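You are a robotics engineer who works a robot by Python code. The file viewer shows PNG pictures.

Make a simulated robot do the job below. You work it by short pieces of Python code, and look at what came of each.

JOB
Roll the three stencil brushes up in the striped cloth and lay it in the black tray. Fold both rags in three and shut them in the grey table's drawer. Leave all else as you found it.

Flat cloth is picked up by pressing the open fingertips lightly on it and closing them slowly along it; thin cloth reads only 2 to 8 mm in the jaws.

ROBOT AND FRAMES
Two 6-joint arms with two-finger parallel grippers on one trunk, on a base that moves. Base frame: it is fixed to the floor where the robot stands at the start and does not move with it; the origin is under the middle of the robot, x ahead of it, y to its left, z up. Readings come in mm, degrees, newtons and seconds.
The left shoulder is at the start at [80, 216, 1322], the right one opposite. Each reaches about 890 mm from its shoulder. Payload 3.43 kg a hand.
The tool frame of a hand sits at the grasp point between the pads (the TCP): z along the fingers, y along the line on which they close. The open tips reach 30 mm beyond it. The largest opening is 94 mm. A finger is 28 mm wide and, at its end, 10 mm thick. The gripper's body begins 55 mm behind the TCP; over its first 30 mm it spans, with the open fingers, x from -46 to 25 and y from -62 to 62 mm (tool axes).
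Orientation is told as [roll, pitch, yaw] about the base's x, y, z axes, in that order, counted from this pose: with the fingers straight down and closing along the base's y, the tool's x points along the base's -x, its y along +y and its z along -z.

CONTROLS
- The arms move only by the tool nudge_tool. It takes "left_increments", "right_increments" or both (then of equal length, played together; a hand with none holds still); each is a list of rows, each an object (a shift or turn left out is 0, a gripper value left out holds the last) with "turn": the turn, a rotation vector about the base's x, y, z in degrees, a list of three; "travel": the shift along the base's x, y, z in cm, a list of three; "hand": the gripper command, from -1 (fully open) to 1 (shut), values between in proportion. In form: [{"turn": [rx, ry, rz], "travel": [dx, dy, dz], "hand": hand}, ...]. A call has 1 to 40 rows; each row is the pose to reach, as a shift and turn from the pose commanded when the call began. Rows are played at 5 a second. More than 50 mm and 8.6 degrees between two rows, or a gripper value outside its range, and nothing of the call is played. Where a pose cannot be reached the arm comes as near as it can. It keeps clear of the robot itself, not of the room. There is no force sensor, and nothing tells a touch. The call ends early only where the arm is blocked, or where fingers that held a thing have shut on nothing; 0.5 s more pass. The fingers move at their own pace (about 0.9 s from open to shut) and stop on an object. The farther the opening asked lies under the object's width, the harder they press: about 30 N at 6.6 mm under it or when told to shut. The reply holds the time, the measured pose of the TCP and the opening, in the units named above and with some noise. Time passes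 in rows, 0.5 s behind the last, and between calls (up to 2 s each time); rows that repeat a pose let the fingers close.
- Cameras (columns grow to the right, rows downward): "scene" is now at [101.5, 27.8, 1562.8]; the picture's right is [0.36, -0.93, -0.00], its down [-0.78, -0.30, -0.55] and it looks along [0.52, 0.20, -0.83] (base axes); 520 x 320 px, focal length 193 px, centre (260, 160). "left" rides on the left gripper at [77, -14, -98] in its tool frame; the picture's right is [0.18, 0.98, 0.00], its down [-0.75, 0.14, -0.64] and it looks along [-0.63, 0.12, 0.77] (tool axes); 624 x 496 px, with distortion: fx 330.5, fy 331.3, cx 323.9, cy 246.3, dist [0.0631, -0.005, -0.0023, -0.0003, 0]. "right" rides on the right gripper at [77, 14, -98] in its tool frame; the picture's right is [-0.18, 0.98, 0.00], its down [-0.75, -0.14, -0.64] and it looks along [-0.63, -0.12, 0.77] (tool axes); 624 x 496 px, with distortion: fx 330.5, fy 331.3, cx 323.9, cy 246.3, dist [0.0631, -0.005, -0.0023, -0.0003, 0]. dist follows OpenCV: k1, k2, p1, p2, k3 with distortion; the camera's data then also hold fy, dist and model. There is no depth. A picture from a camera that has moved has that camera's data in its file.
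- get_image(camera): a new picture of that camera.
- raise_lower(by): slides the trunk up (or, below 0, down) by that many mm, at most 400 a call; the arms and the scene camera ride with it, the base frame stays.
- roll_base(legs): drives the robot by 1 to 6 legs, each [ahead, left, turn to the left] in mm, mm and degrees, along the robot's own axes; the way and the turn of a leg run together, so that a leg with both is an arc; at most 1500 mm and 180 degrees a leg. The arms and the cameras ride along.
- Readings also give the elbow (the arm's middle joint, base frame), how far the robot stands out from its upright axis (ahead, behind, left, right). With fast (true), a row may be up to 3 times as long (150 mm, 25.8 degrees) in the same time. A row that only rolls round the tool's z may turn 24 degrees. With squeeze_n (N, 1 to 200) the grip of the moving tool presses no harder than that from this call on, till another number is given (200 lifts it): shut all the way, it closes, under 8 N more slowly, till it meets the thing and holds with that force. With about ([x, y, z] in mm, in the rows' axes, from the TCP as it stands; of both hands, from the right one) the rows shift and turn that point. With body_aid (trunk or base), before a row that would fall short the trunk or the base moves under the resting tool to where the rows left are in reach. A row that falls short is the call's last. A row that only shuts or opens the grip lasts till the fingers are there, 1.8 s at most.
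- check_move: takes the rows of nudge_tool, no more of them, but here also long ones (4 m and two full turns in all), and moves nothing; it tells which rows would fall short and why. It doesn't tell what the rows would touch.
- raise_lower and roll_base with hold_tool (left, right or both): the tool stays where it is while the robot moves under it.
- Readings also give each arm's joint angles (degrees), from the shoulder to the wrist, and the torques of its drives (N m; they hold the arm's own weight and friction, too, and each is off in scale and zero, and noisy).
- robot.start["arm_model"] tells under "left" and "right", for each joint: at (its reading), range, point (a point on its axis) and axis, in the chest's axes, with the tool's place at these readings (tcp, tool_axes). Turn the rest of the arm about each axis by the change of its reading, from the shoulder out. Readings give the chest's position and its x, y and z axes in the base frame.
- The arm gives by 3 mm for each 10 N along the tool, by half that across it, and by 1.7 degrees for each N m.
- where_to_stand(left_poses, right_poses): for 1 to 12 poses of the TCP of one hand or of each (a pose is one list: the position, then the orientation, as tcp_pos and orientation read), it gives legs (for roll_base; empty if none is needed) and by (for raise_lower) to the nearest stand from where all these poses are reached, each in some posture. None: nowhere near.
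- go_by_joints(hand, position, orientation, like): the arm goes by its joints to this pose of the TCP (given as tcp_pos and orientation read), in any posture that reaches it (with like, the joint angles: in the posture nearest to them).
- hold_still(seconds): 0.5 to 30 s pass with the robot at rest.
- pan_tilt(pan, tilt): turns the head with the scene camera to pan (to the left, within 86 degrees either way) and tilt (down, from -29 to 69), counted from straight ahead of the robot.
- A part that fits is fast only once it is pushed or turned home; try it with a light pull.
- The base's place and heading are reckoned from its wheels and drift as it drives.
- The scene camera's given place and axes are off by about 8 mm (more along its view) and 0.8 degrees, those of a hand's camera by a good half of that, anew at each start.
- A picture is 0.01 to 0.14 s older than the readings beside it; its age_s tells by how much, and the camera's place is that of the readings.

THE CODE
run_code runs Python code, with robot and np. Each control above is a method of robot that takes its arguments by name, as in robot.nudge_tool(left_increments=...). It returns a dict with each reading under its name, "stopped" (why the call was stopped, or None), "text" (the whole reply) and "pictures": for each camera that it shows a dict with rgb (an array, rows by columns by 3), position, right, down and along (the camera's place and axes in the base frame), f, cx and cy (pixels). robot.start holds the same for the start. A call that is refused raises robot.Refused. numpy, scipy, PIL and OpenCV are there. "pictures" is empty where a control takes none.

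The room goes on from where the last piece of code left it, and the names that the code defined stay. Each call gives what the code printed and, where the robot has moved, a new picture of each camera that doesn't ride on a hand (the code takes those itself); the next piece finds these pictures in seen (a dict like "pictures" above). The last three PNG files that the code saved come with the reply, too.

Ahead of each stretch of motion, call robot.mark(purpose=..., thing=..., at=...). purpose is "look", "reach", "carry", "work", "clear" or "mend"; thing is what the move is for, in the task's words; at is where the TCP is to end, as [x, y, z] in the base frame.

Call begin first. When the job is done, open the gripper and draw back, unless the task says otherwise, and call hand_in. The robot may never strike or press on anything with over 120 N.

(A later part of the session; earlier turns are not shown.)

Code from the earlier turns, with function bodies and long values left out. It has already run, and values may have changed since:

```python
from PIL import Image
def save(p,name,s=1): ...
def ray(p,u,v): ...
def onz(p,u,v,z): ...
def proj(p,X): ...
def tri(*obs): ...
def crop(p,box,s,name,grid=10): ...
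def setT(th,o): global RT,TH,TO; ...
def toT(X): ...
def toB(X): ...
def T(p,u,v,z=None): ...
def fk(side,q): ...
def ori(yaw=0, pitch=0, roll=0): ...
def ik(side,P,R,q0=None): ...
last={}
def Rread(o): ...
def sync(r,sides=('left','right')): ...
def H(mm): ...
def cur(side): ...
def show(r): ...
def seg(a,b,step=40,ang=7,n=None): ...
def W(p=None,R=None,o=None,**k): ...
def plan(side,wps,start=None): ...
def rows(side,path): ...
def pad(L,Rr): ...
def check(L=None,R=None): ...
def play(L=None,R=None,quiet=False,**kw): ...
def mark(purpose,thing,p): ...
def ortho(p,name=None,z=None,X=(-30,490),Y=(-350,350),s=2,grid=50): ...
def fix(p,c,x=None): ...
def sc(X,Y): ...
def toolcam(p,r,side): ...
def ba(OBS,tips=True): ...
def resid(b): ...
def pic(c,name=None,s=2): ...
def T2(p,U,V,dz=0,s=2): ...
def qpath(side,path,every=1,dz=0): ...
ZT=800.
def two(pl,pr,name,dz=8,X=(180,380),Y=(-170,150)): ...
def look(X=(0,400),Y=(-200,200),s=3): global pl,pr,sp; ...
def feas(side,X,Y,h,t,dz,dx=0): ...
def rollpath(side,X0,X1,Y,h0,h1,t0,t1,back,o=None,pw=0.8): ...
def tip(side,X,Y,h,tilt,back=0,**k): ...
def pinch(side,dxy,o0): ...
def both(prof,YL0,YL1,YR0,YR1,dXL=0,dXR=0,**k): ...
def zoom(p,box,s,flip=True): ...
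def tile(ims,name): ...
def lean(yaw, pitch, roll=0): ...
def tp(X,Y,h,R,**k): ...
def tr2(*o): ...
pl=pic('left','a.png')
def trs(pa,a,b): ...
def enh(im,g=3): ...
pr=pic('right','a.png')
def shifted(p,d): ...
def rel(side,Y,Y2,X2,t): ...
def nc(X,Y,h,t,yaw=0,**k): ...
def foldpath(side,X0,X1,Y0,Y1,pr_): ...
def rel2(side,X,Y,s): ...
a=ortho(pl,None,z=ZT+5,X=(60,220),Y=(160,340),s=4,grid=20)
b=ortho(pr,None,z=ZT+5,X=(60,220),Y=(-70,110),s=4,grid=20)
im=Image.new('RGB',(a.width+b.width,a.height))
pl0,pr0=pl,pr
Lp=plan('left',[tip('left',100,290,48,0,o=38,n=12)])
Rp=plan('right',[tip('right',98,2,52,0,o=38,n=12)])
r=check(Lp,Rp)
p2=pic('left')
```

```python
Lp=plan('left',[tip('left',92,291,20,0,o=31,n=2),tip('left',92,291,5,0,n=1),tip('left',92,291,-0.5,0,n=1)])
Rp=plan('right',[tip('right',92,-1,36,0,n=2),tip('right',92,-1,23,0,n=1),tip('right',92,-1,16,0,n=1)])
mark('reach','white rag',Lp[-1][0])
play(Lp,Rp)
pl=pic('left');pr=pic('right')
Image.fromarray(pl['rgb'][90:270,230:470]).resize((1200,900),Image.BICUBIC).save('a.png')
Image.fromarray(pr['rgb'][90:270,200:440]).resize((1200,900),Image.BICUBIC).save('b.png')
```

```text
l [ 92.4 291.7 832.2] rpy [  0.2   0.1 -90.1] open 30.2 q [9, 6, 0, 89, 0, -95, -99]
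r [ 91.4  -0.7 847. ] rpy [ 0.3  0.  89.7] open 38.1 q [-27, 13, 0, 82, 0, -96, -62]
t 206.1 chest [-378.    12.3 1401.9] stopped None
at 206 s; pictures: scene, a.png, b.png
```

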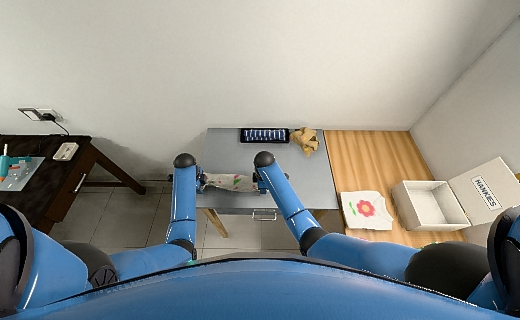

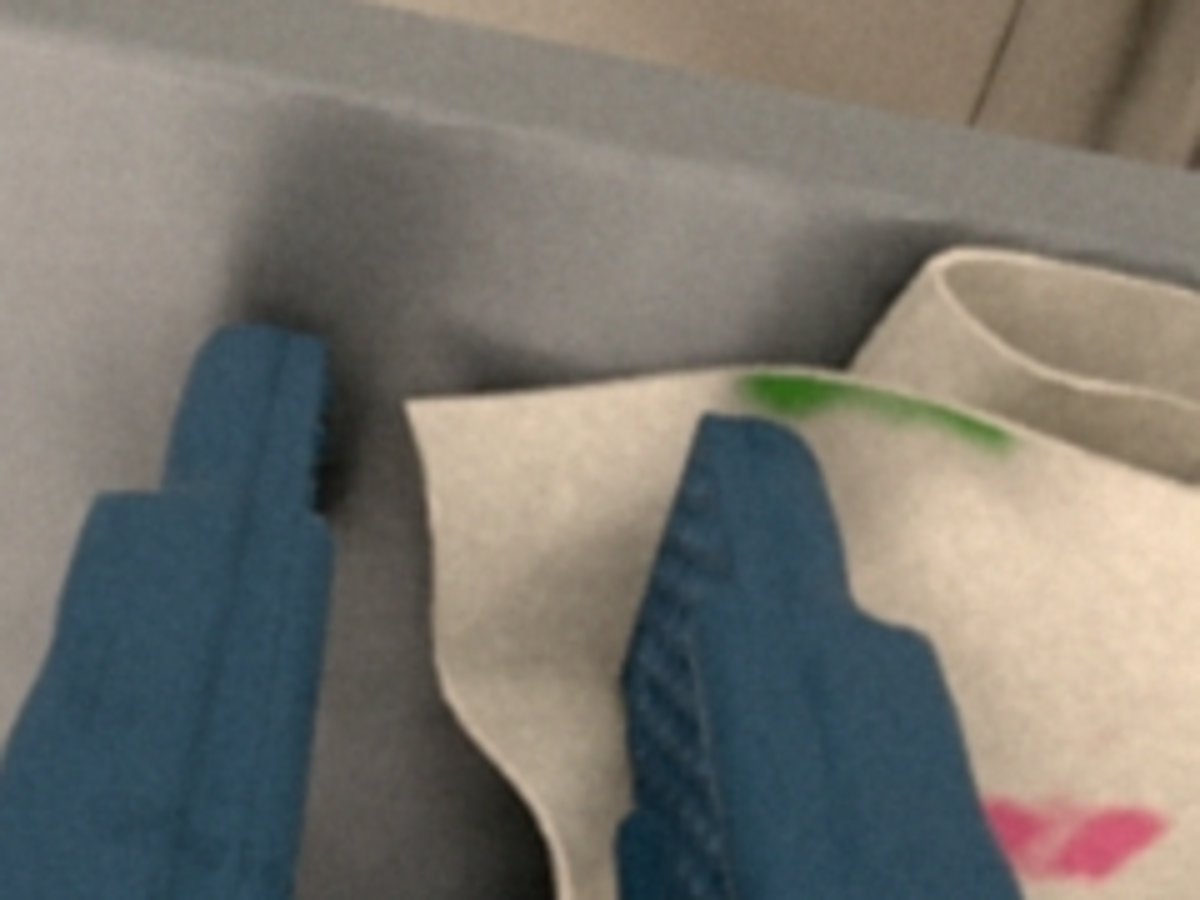

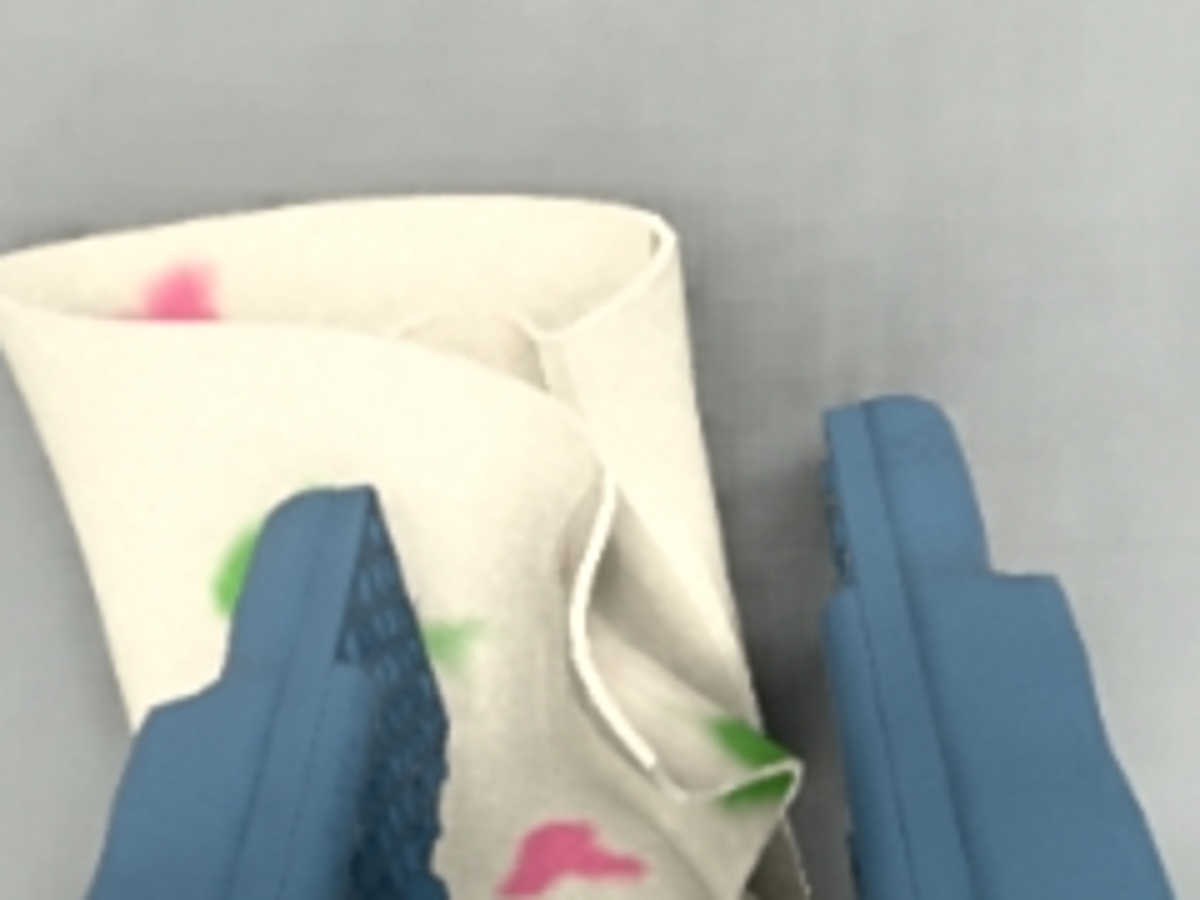

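```python
mark('work','white rag',[104,291,ZT+60])
play(pinch('left',(13,0),31),pinch('right',(1,0),38),squeeze_n=20)
Lp=plan('left',[tip('left',112,291,18,-3,n=1),tip('left',126,289,42,-7,n=1),tip('left',146,286,66,-12,n=1)])
Rp=plan('right',[tip('right',100,-3,30,-3,n=1),tip('right',116,-8,48,-7,n=1),tip('right',140,-14,68,-12,n=1)])
play(Lp,Rp)
look(X=(-30,370),Y=(-60,340))
```

```text
l [105.8 291.4 832.1] rpy [  0.1   0.  -90. ] open 1.9 q [8, 8, 0, 86, 0, -94, -99]
r [ 93.3  -0.3 846.9] rpy [ 0.1 -0.1 89.7] open 1.9 q [-27, 13, 0, 82, 0, -96, -62]
t 208.5 chest [-377.3   12.6 1401.8] stopped None
l [139.8 286.3 895.3] rpy [ 12.   0. -90.] open 1.9 q [8, 7, 0, 98, 2, -94, -98]
r [133.2 -13.7 897.8] rpy [-11.6  -0.3  89.7] open 1.9 q [-26, 12, 0, 92, -5, -94, -65]
t 210.3 chest [-376.9   12.8 1401.8] stopped None
at 210 s; pictures: scene, a.png, b.png, c.png
```

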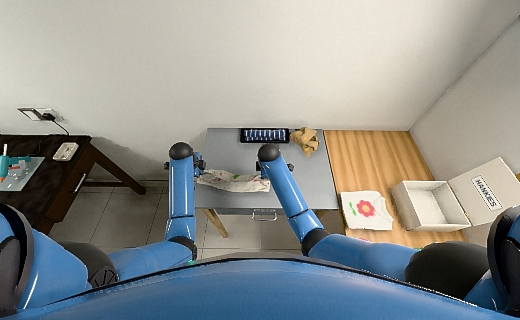

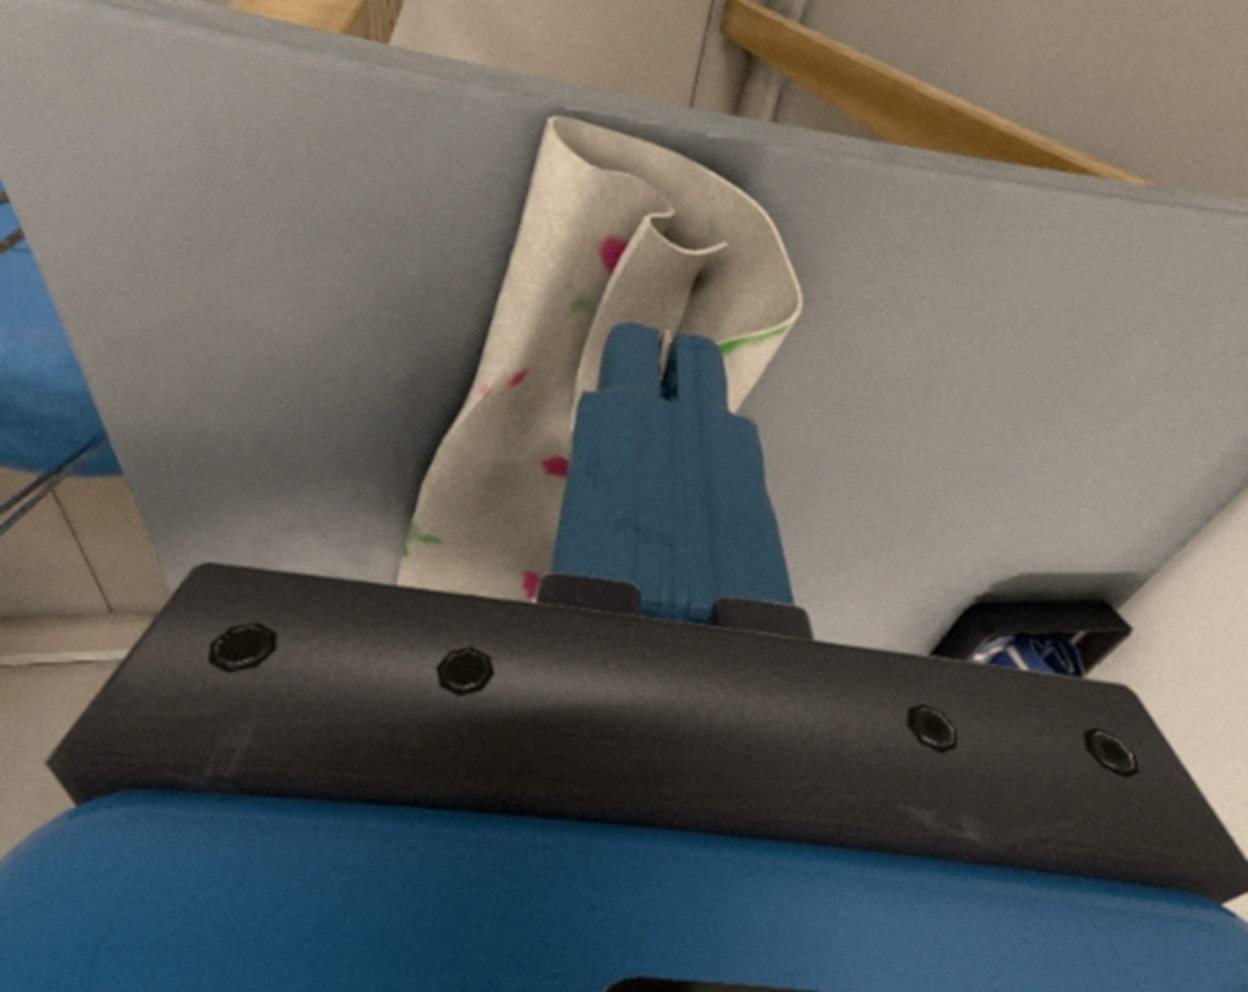

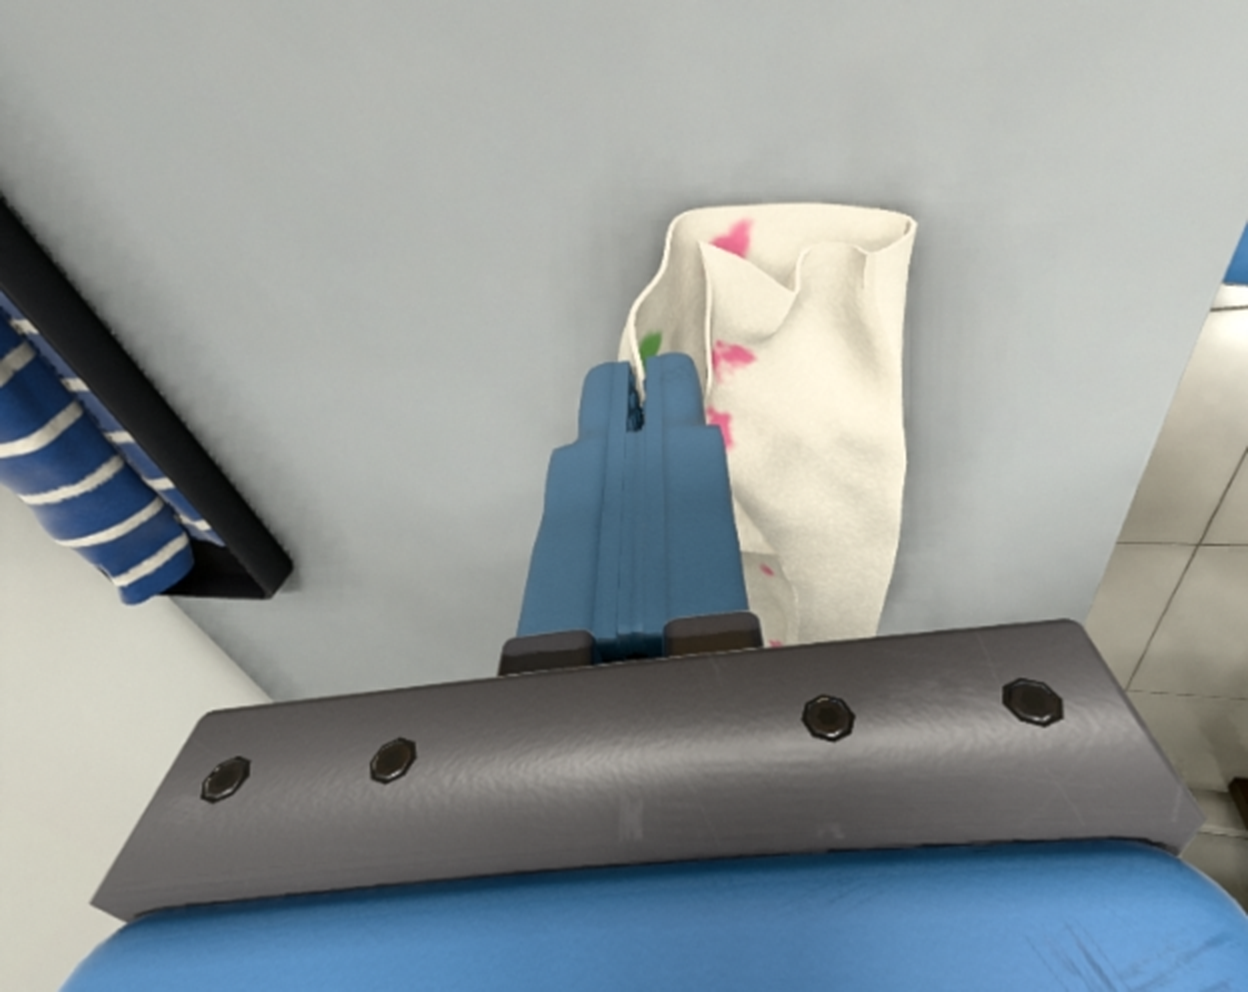

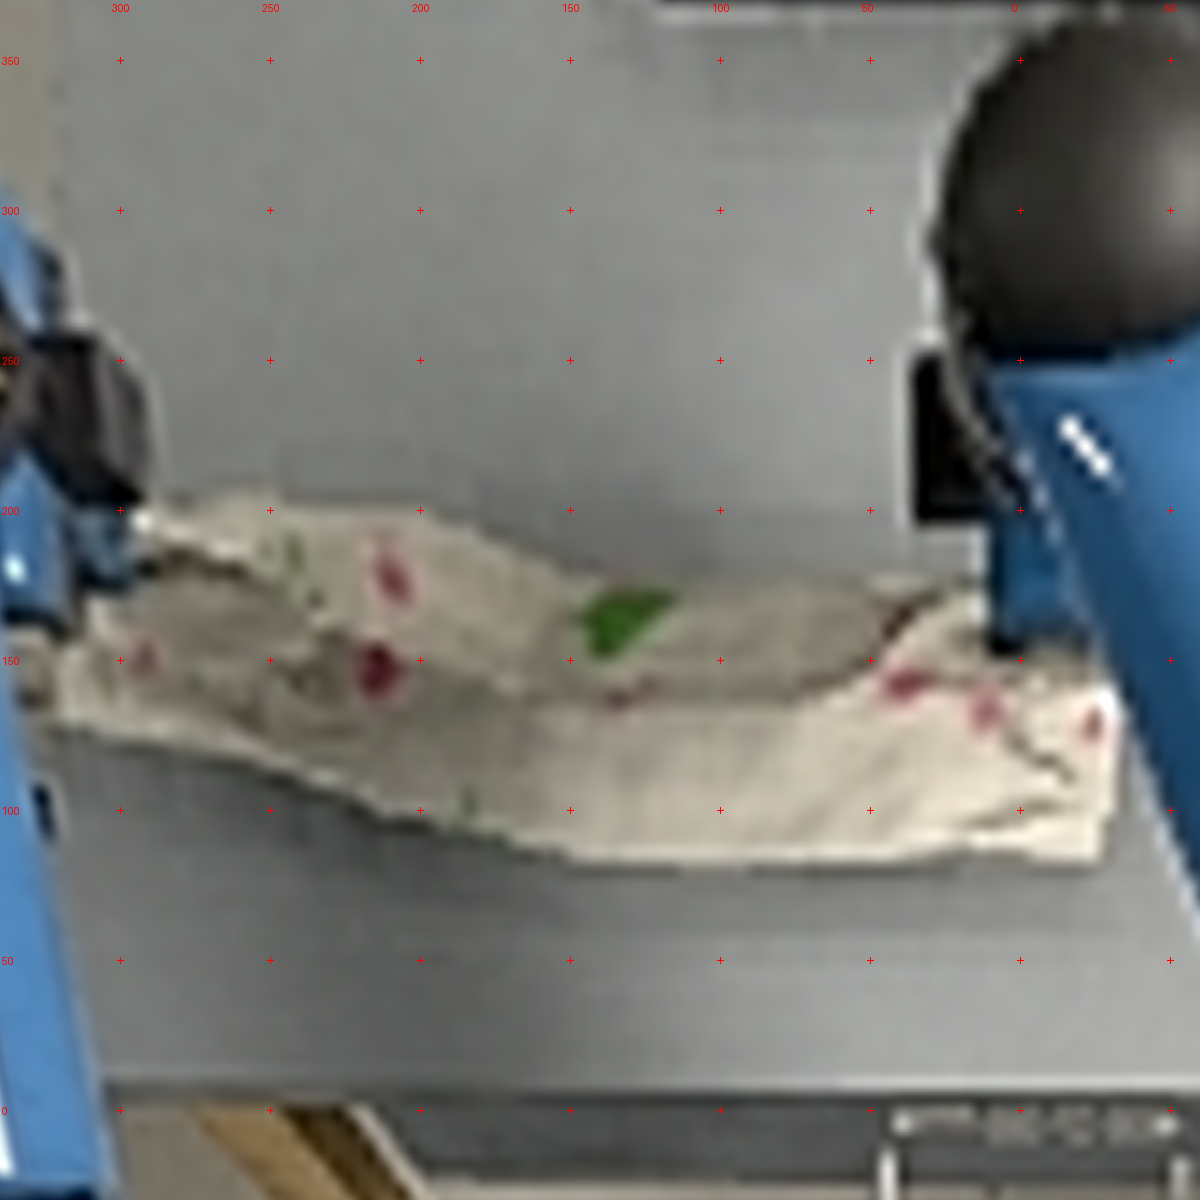

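```python
prof=[(166,95,-17),(186,128,-22),(204,162,-27),(220,196,-32),(232,228,-37),(240,256,-41)]
Lp,Rp=both(prof,286,292,-14,-30)
r=check(Lp,Rp)
if 'every row' in r['text']:
    mark('mend','white rag',Lp[-1][0])
    play(Lp,Rp)
    look(X=(100,500),Y=(-60,340))
```

```text
every row is in reach
l [ 220.3  292.2 1079.1] rpy [ 40.9   0.3 -89.9] open 1.9 q [9, 14, 0, 116, 6, -90, -97]
r [ 219.7  -29.5 1079.6] rpy [-41.   -0.3  90.1] open 1.9 q [-24, 18, 0, 110, -15, -90, -71]
t 212.0 chest [-376.9   12.8 1401.8] stopped None
at 215 s; pictures: scene, a.png, b.png, c.png
```

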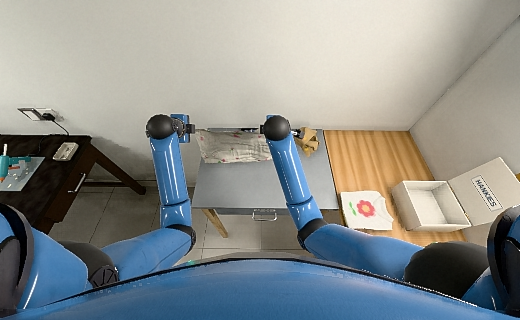

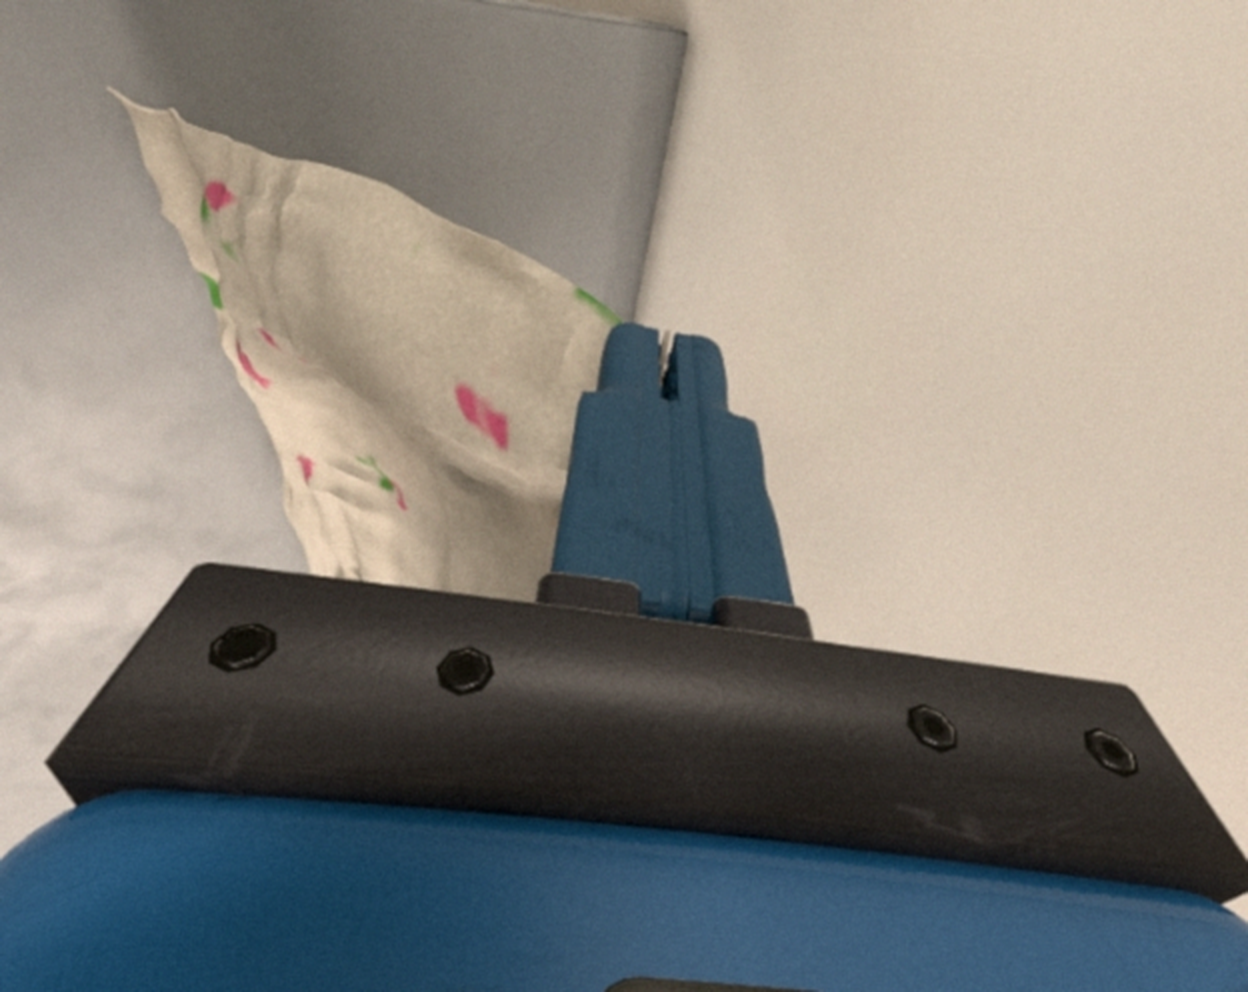

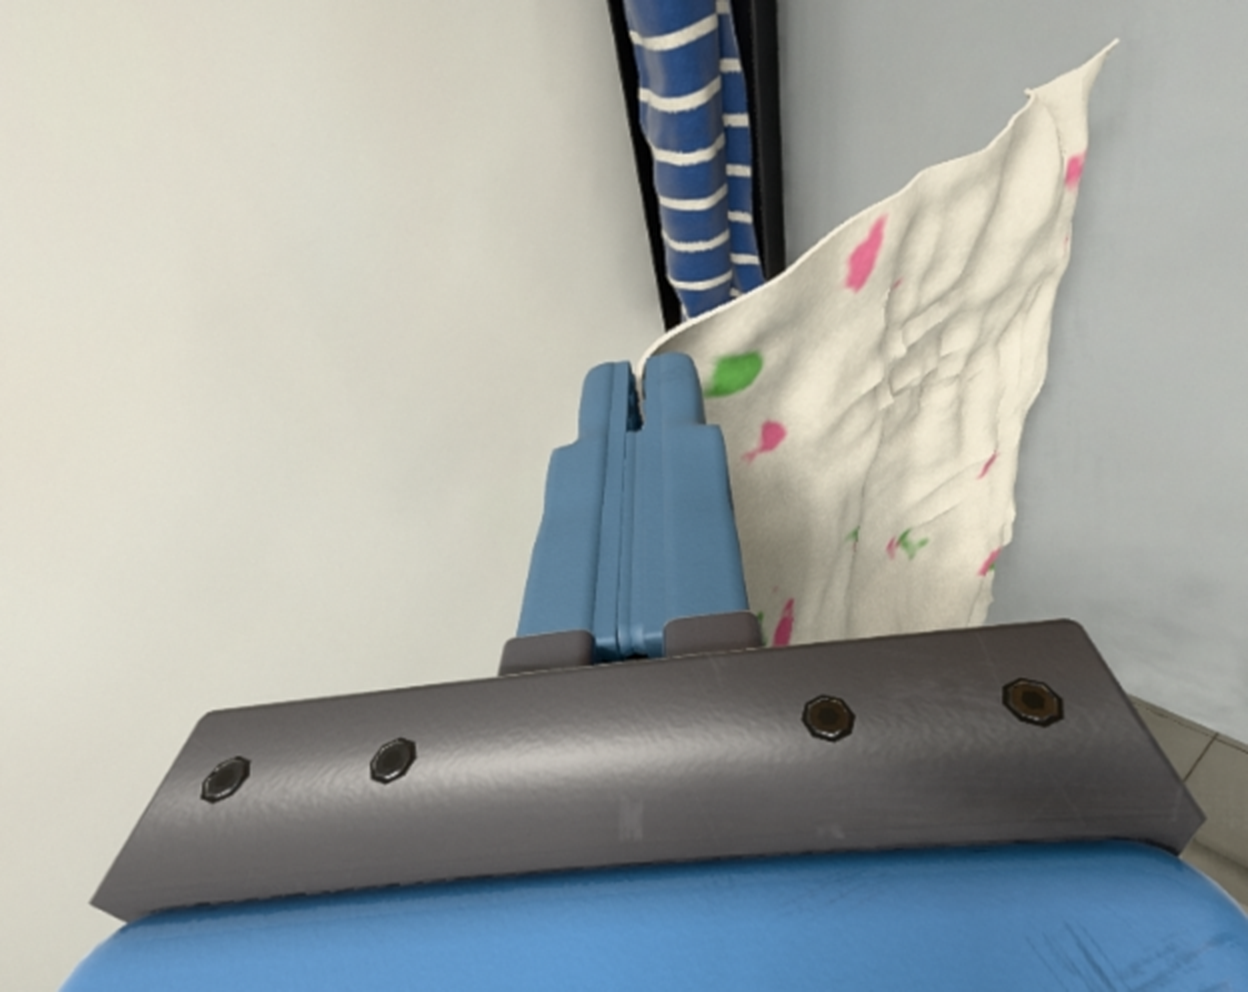

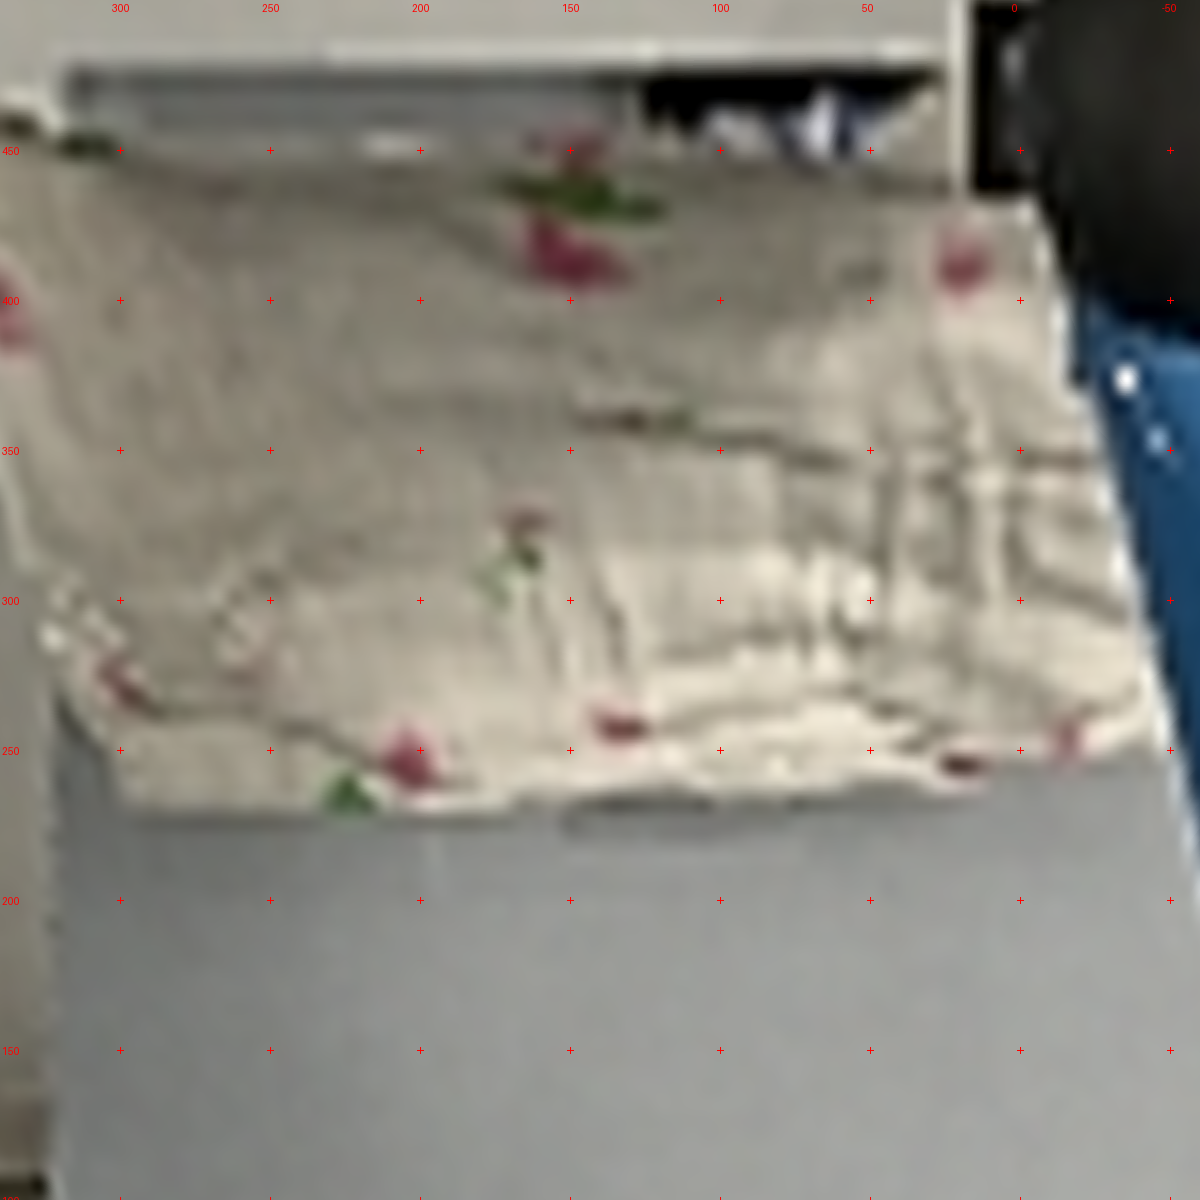

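```python
prof=[(212,256,-41),(180,255,-41),(152,250,-40),(136,240,-39),(140,226,-38),(158,210,-37),(180,194,-36),(202,178,-35),(222,163,-34)]
Lp,Rp=both(prof,292,314,-30,-10)
# finish the sideways shift before the rag touches down
Lp=plan('left',[tip('left',X,292+22*min(1,(i+1)/4),h,t,n=1) for i,(X,h,t) in enumerate(prof)])
Rp=plan('right',[tip('right',X,-30+20*min(1,(i+1)/4),h,t,n=1) for i,(X,h,t) in enumerate(prof)])
r=check(Lp,Rp)
if 'every row' in r['text']:
    mark('work','white rag',Lp[-1][0])
    play(Lp,Rp)
    look(X=(0,400),Y=(-50,350))
```

```text
every row is in reach
l [205.4 314.4 987.4] rpy [ 34.    0.1 -90.1] open 1.9 q [12, 10, 0, 107, 7, -83, -101]
r [204.9  -9.6 987.9] rpy [-33.7  -0.1  89.9] open 1.9 q [-26, 15, 0, 100, -14, -84, -66]
t 218.4 chest [-377.    12.8 1401.8] stopped None
at 219 s; pictures: scene, a.png, b.png, c.png
```

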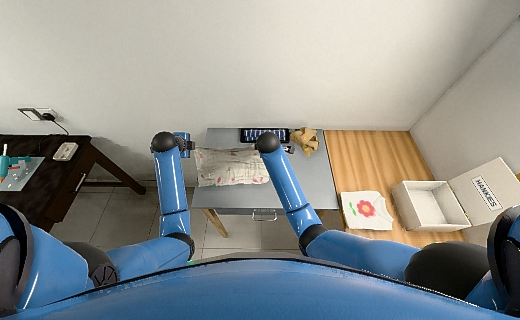

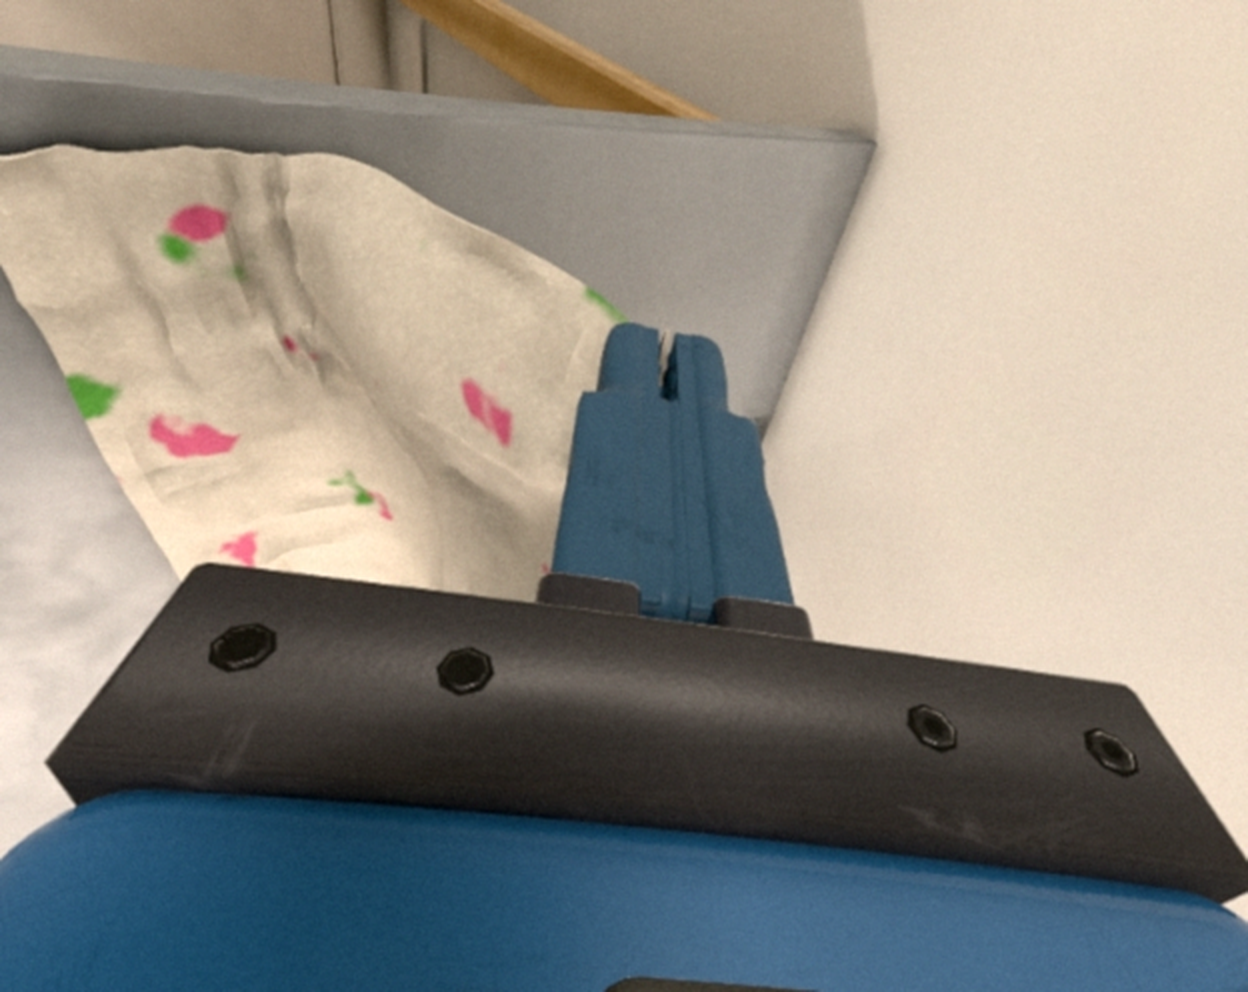

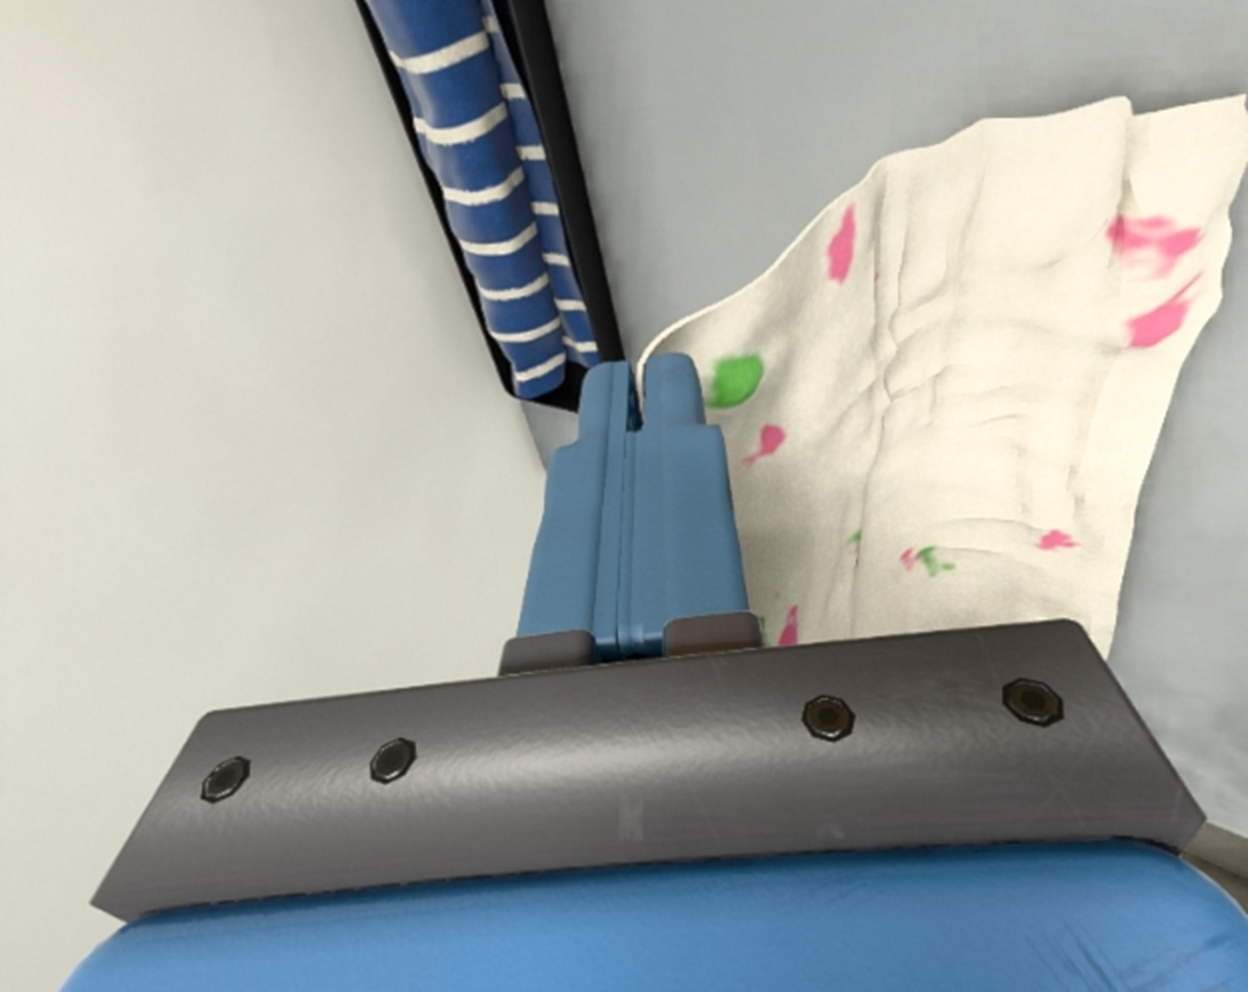

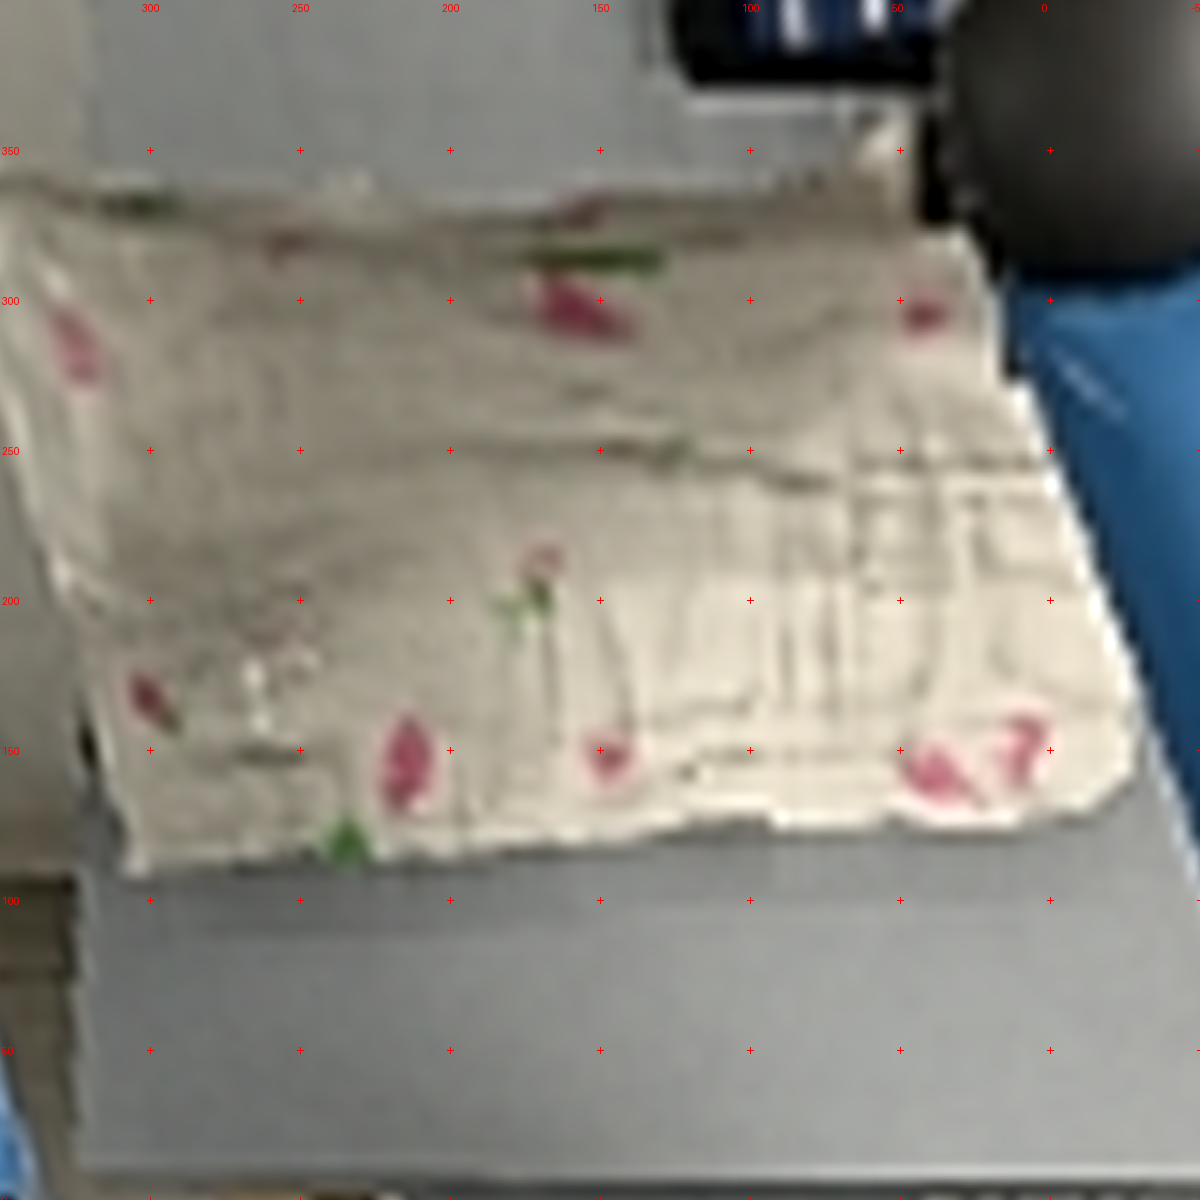

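```python
prof=[(196,161,-34),(168,155,-34),(141,143,-33),(116,125,-32),(95,103,-31),(77,79,-30),(64,55,-30)]
Lp=plan('left',[tip('left',X,314,h,t,n=1) for i,(X,h,t) in enumerate(prof)])
Rp=plan('right',[tip('right',X+14*min(1,(i+1)/4),-10,h,t,n=1) for i,(X,h,t) in enumerate(prof)])
r=check(Lp,Rp)
if 'every row' in r['text']:
    mark('work','white rag',Lp[-1][0])
    play(Lp,Rp)
    look(X=(0,400),Y=(-50,350))
```

```text
every row is in reach
l [ 48.8 314.1 881. ] rpy [ 30.2   0.  -90.1] open 1.9 q [19, -15, 0, 115, 10, -71, -110]
r [ 62.4  -9.9 882. ] rpy [-29.7  -0.1  89.8] open 1.9 q [-36, -6, 0, 106, -18, -77, -52]
t 221.3 chest [-377.1   12.7 1401.8] stopped None
at 221 s; pictures: scene, a.png, b.png, c.png
```

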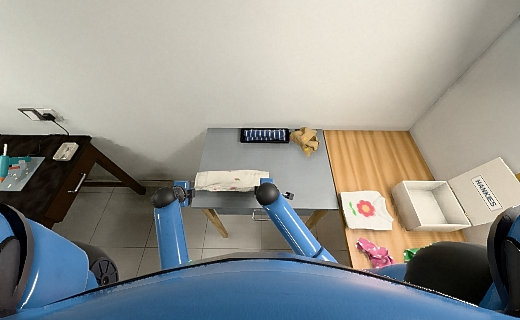

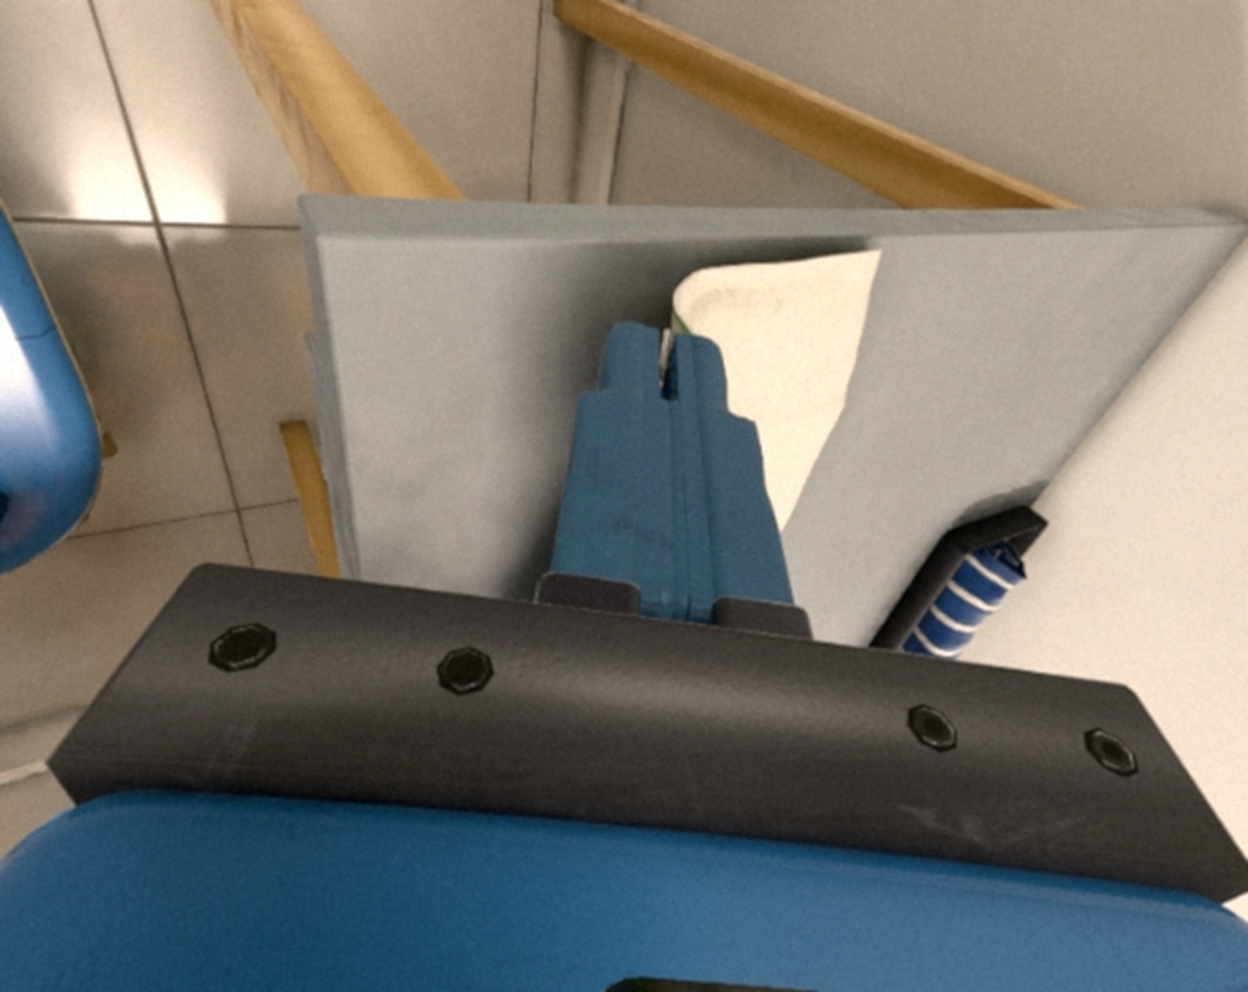

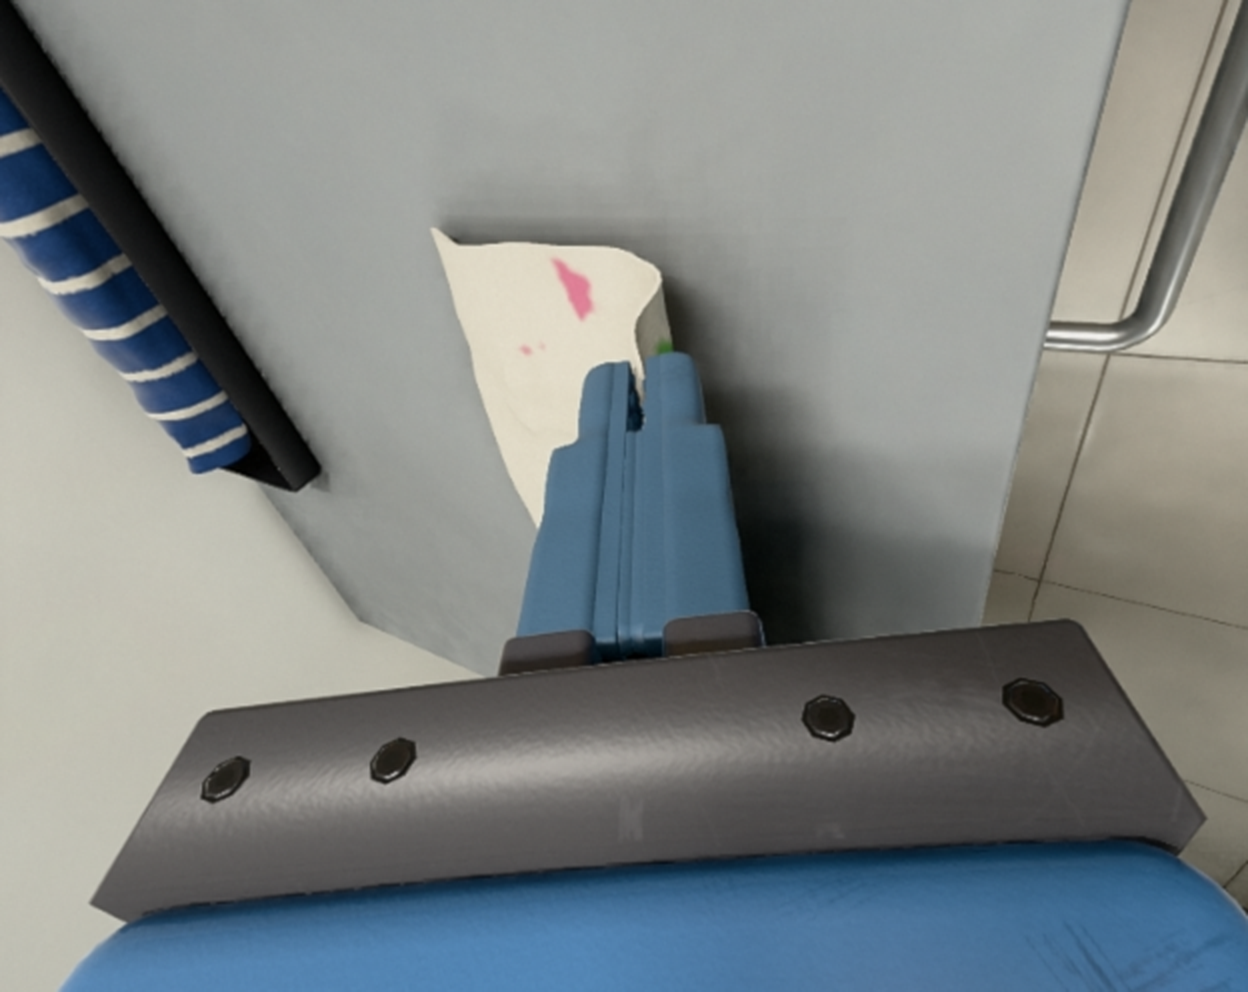

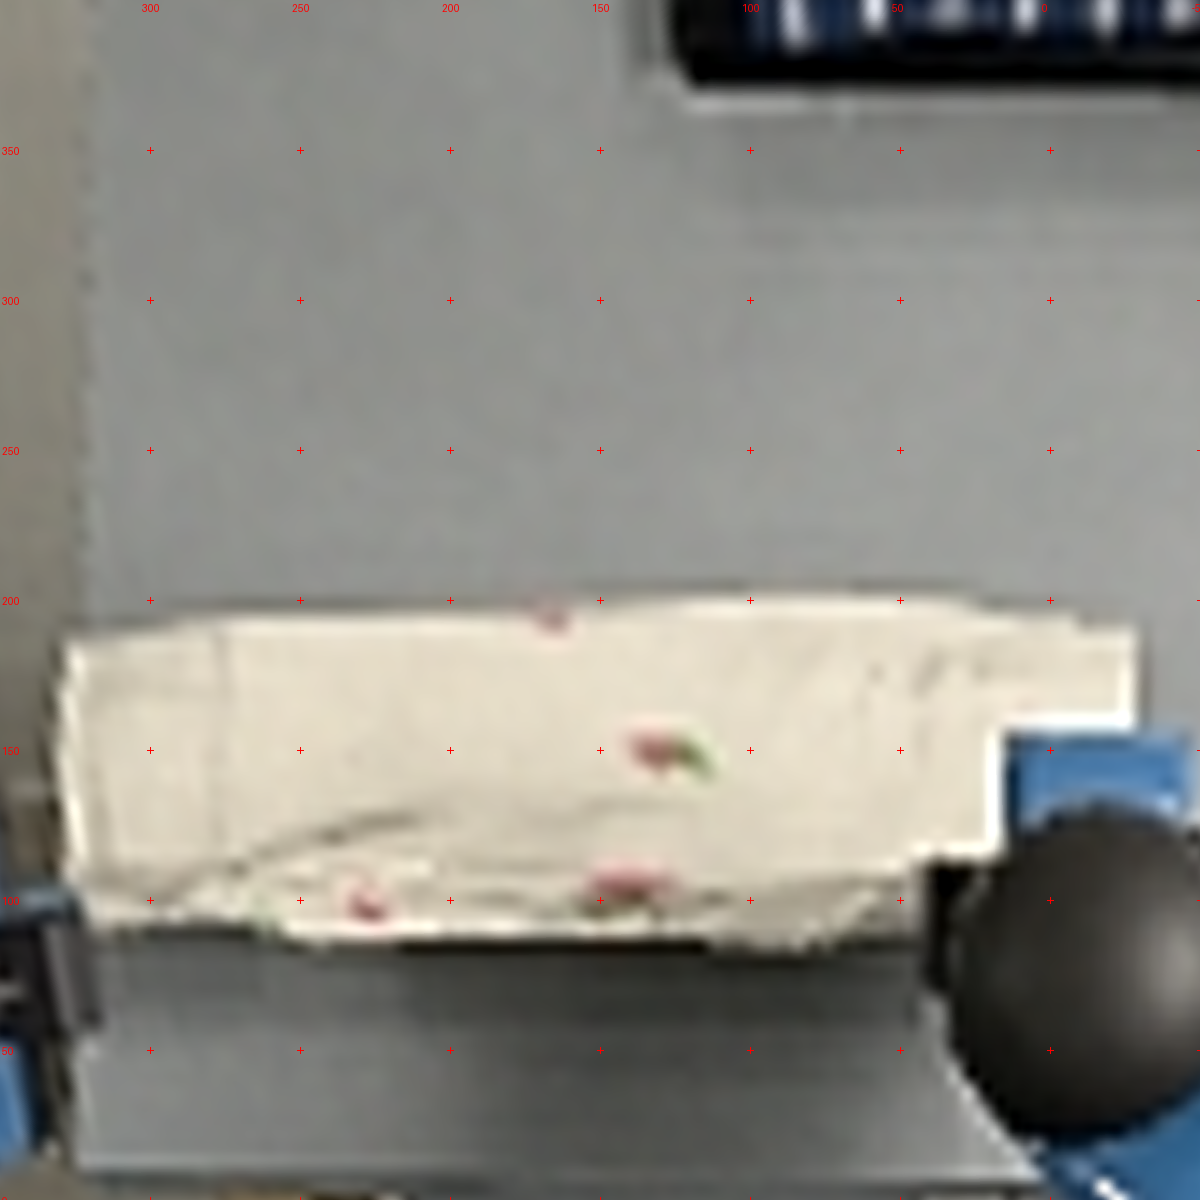

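```python
Lp=plan('left',[tip('left',X,313,h,t,n=1) for X,h,t in [(53,38,-33),(45,23,-36),(40,12,-38)]])
Rp=plan('right',[tip('right',X,-11,h,t,n=1) for X,h,t in [(65,38,-33),(55,23,-36),(49,12,-38)]])
r=check(Lp,Rp)
if 'every row' in r['text']:
    mark('work','white rag',Lp[-1][0])
    play(Lp,Rp)
    look(X=(-50,350),Y=(-50,350))
```

```text
every row is in reach
l [ 21.4 313.5 835.5] rpy [ 37.7   0.  -90.2] open 1.9 q [23, -22, 0, 109, 18, -53, -120]
r [ 30.3 -11.  836.2] rpy [-37.8  -0.1  90.2] open 1.9 q [-43, -12, 0, 101, -28, -63, -39]
t 222.3 chest [-376.6   12.7 1401.8] stopped None
at 222 s; pictures: scene, a.png, b.png, c.png
```

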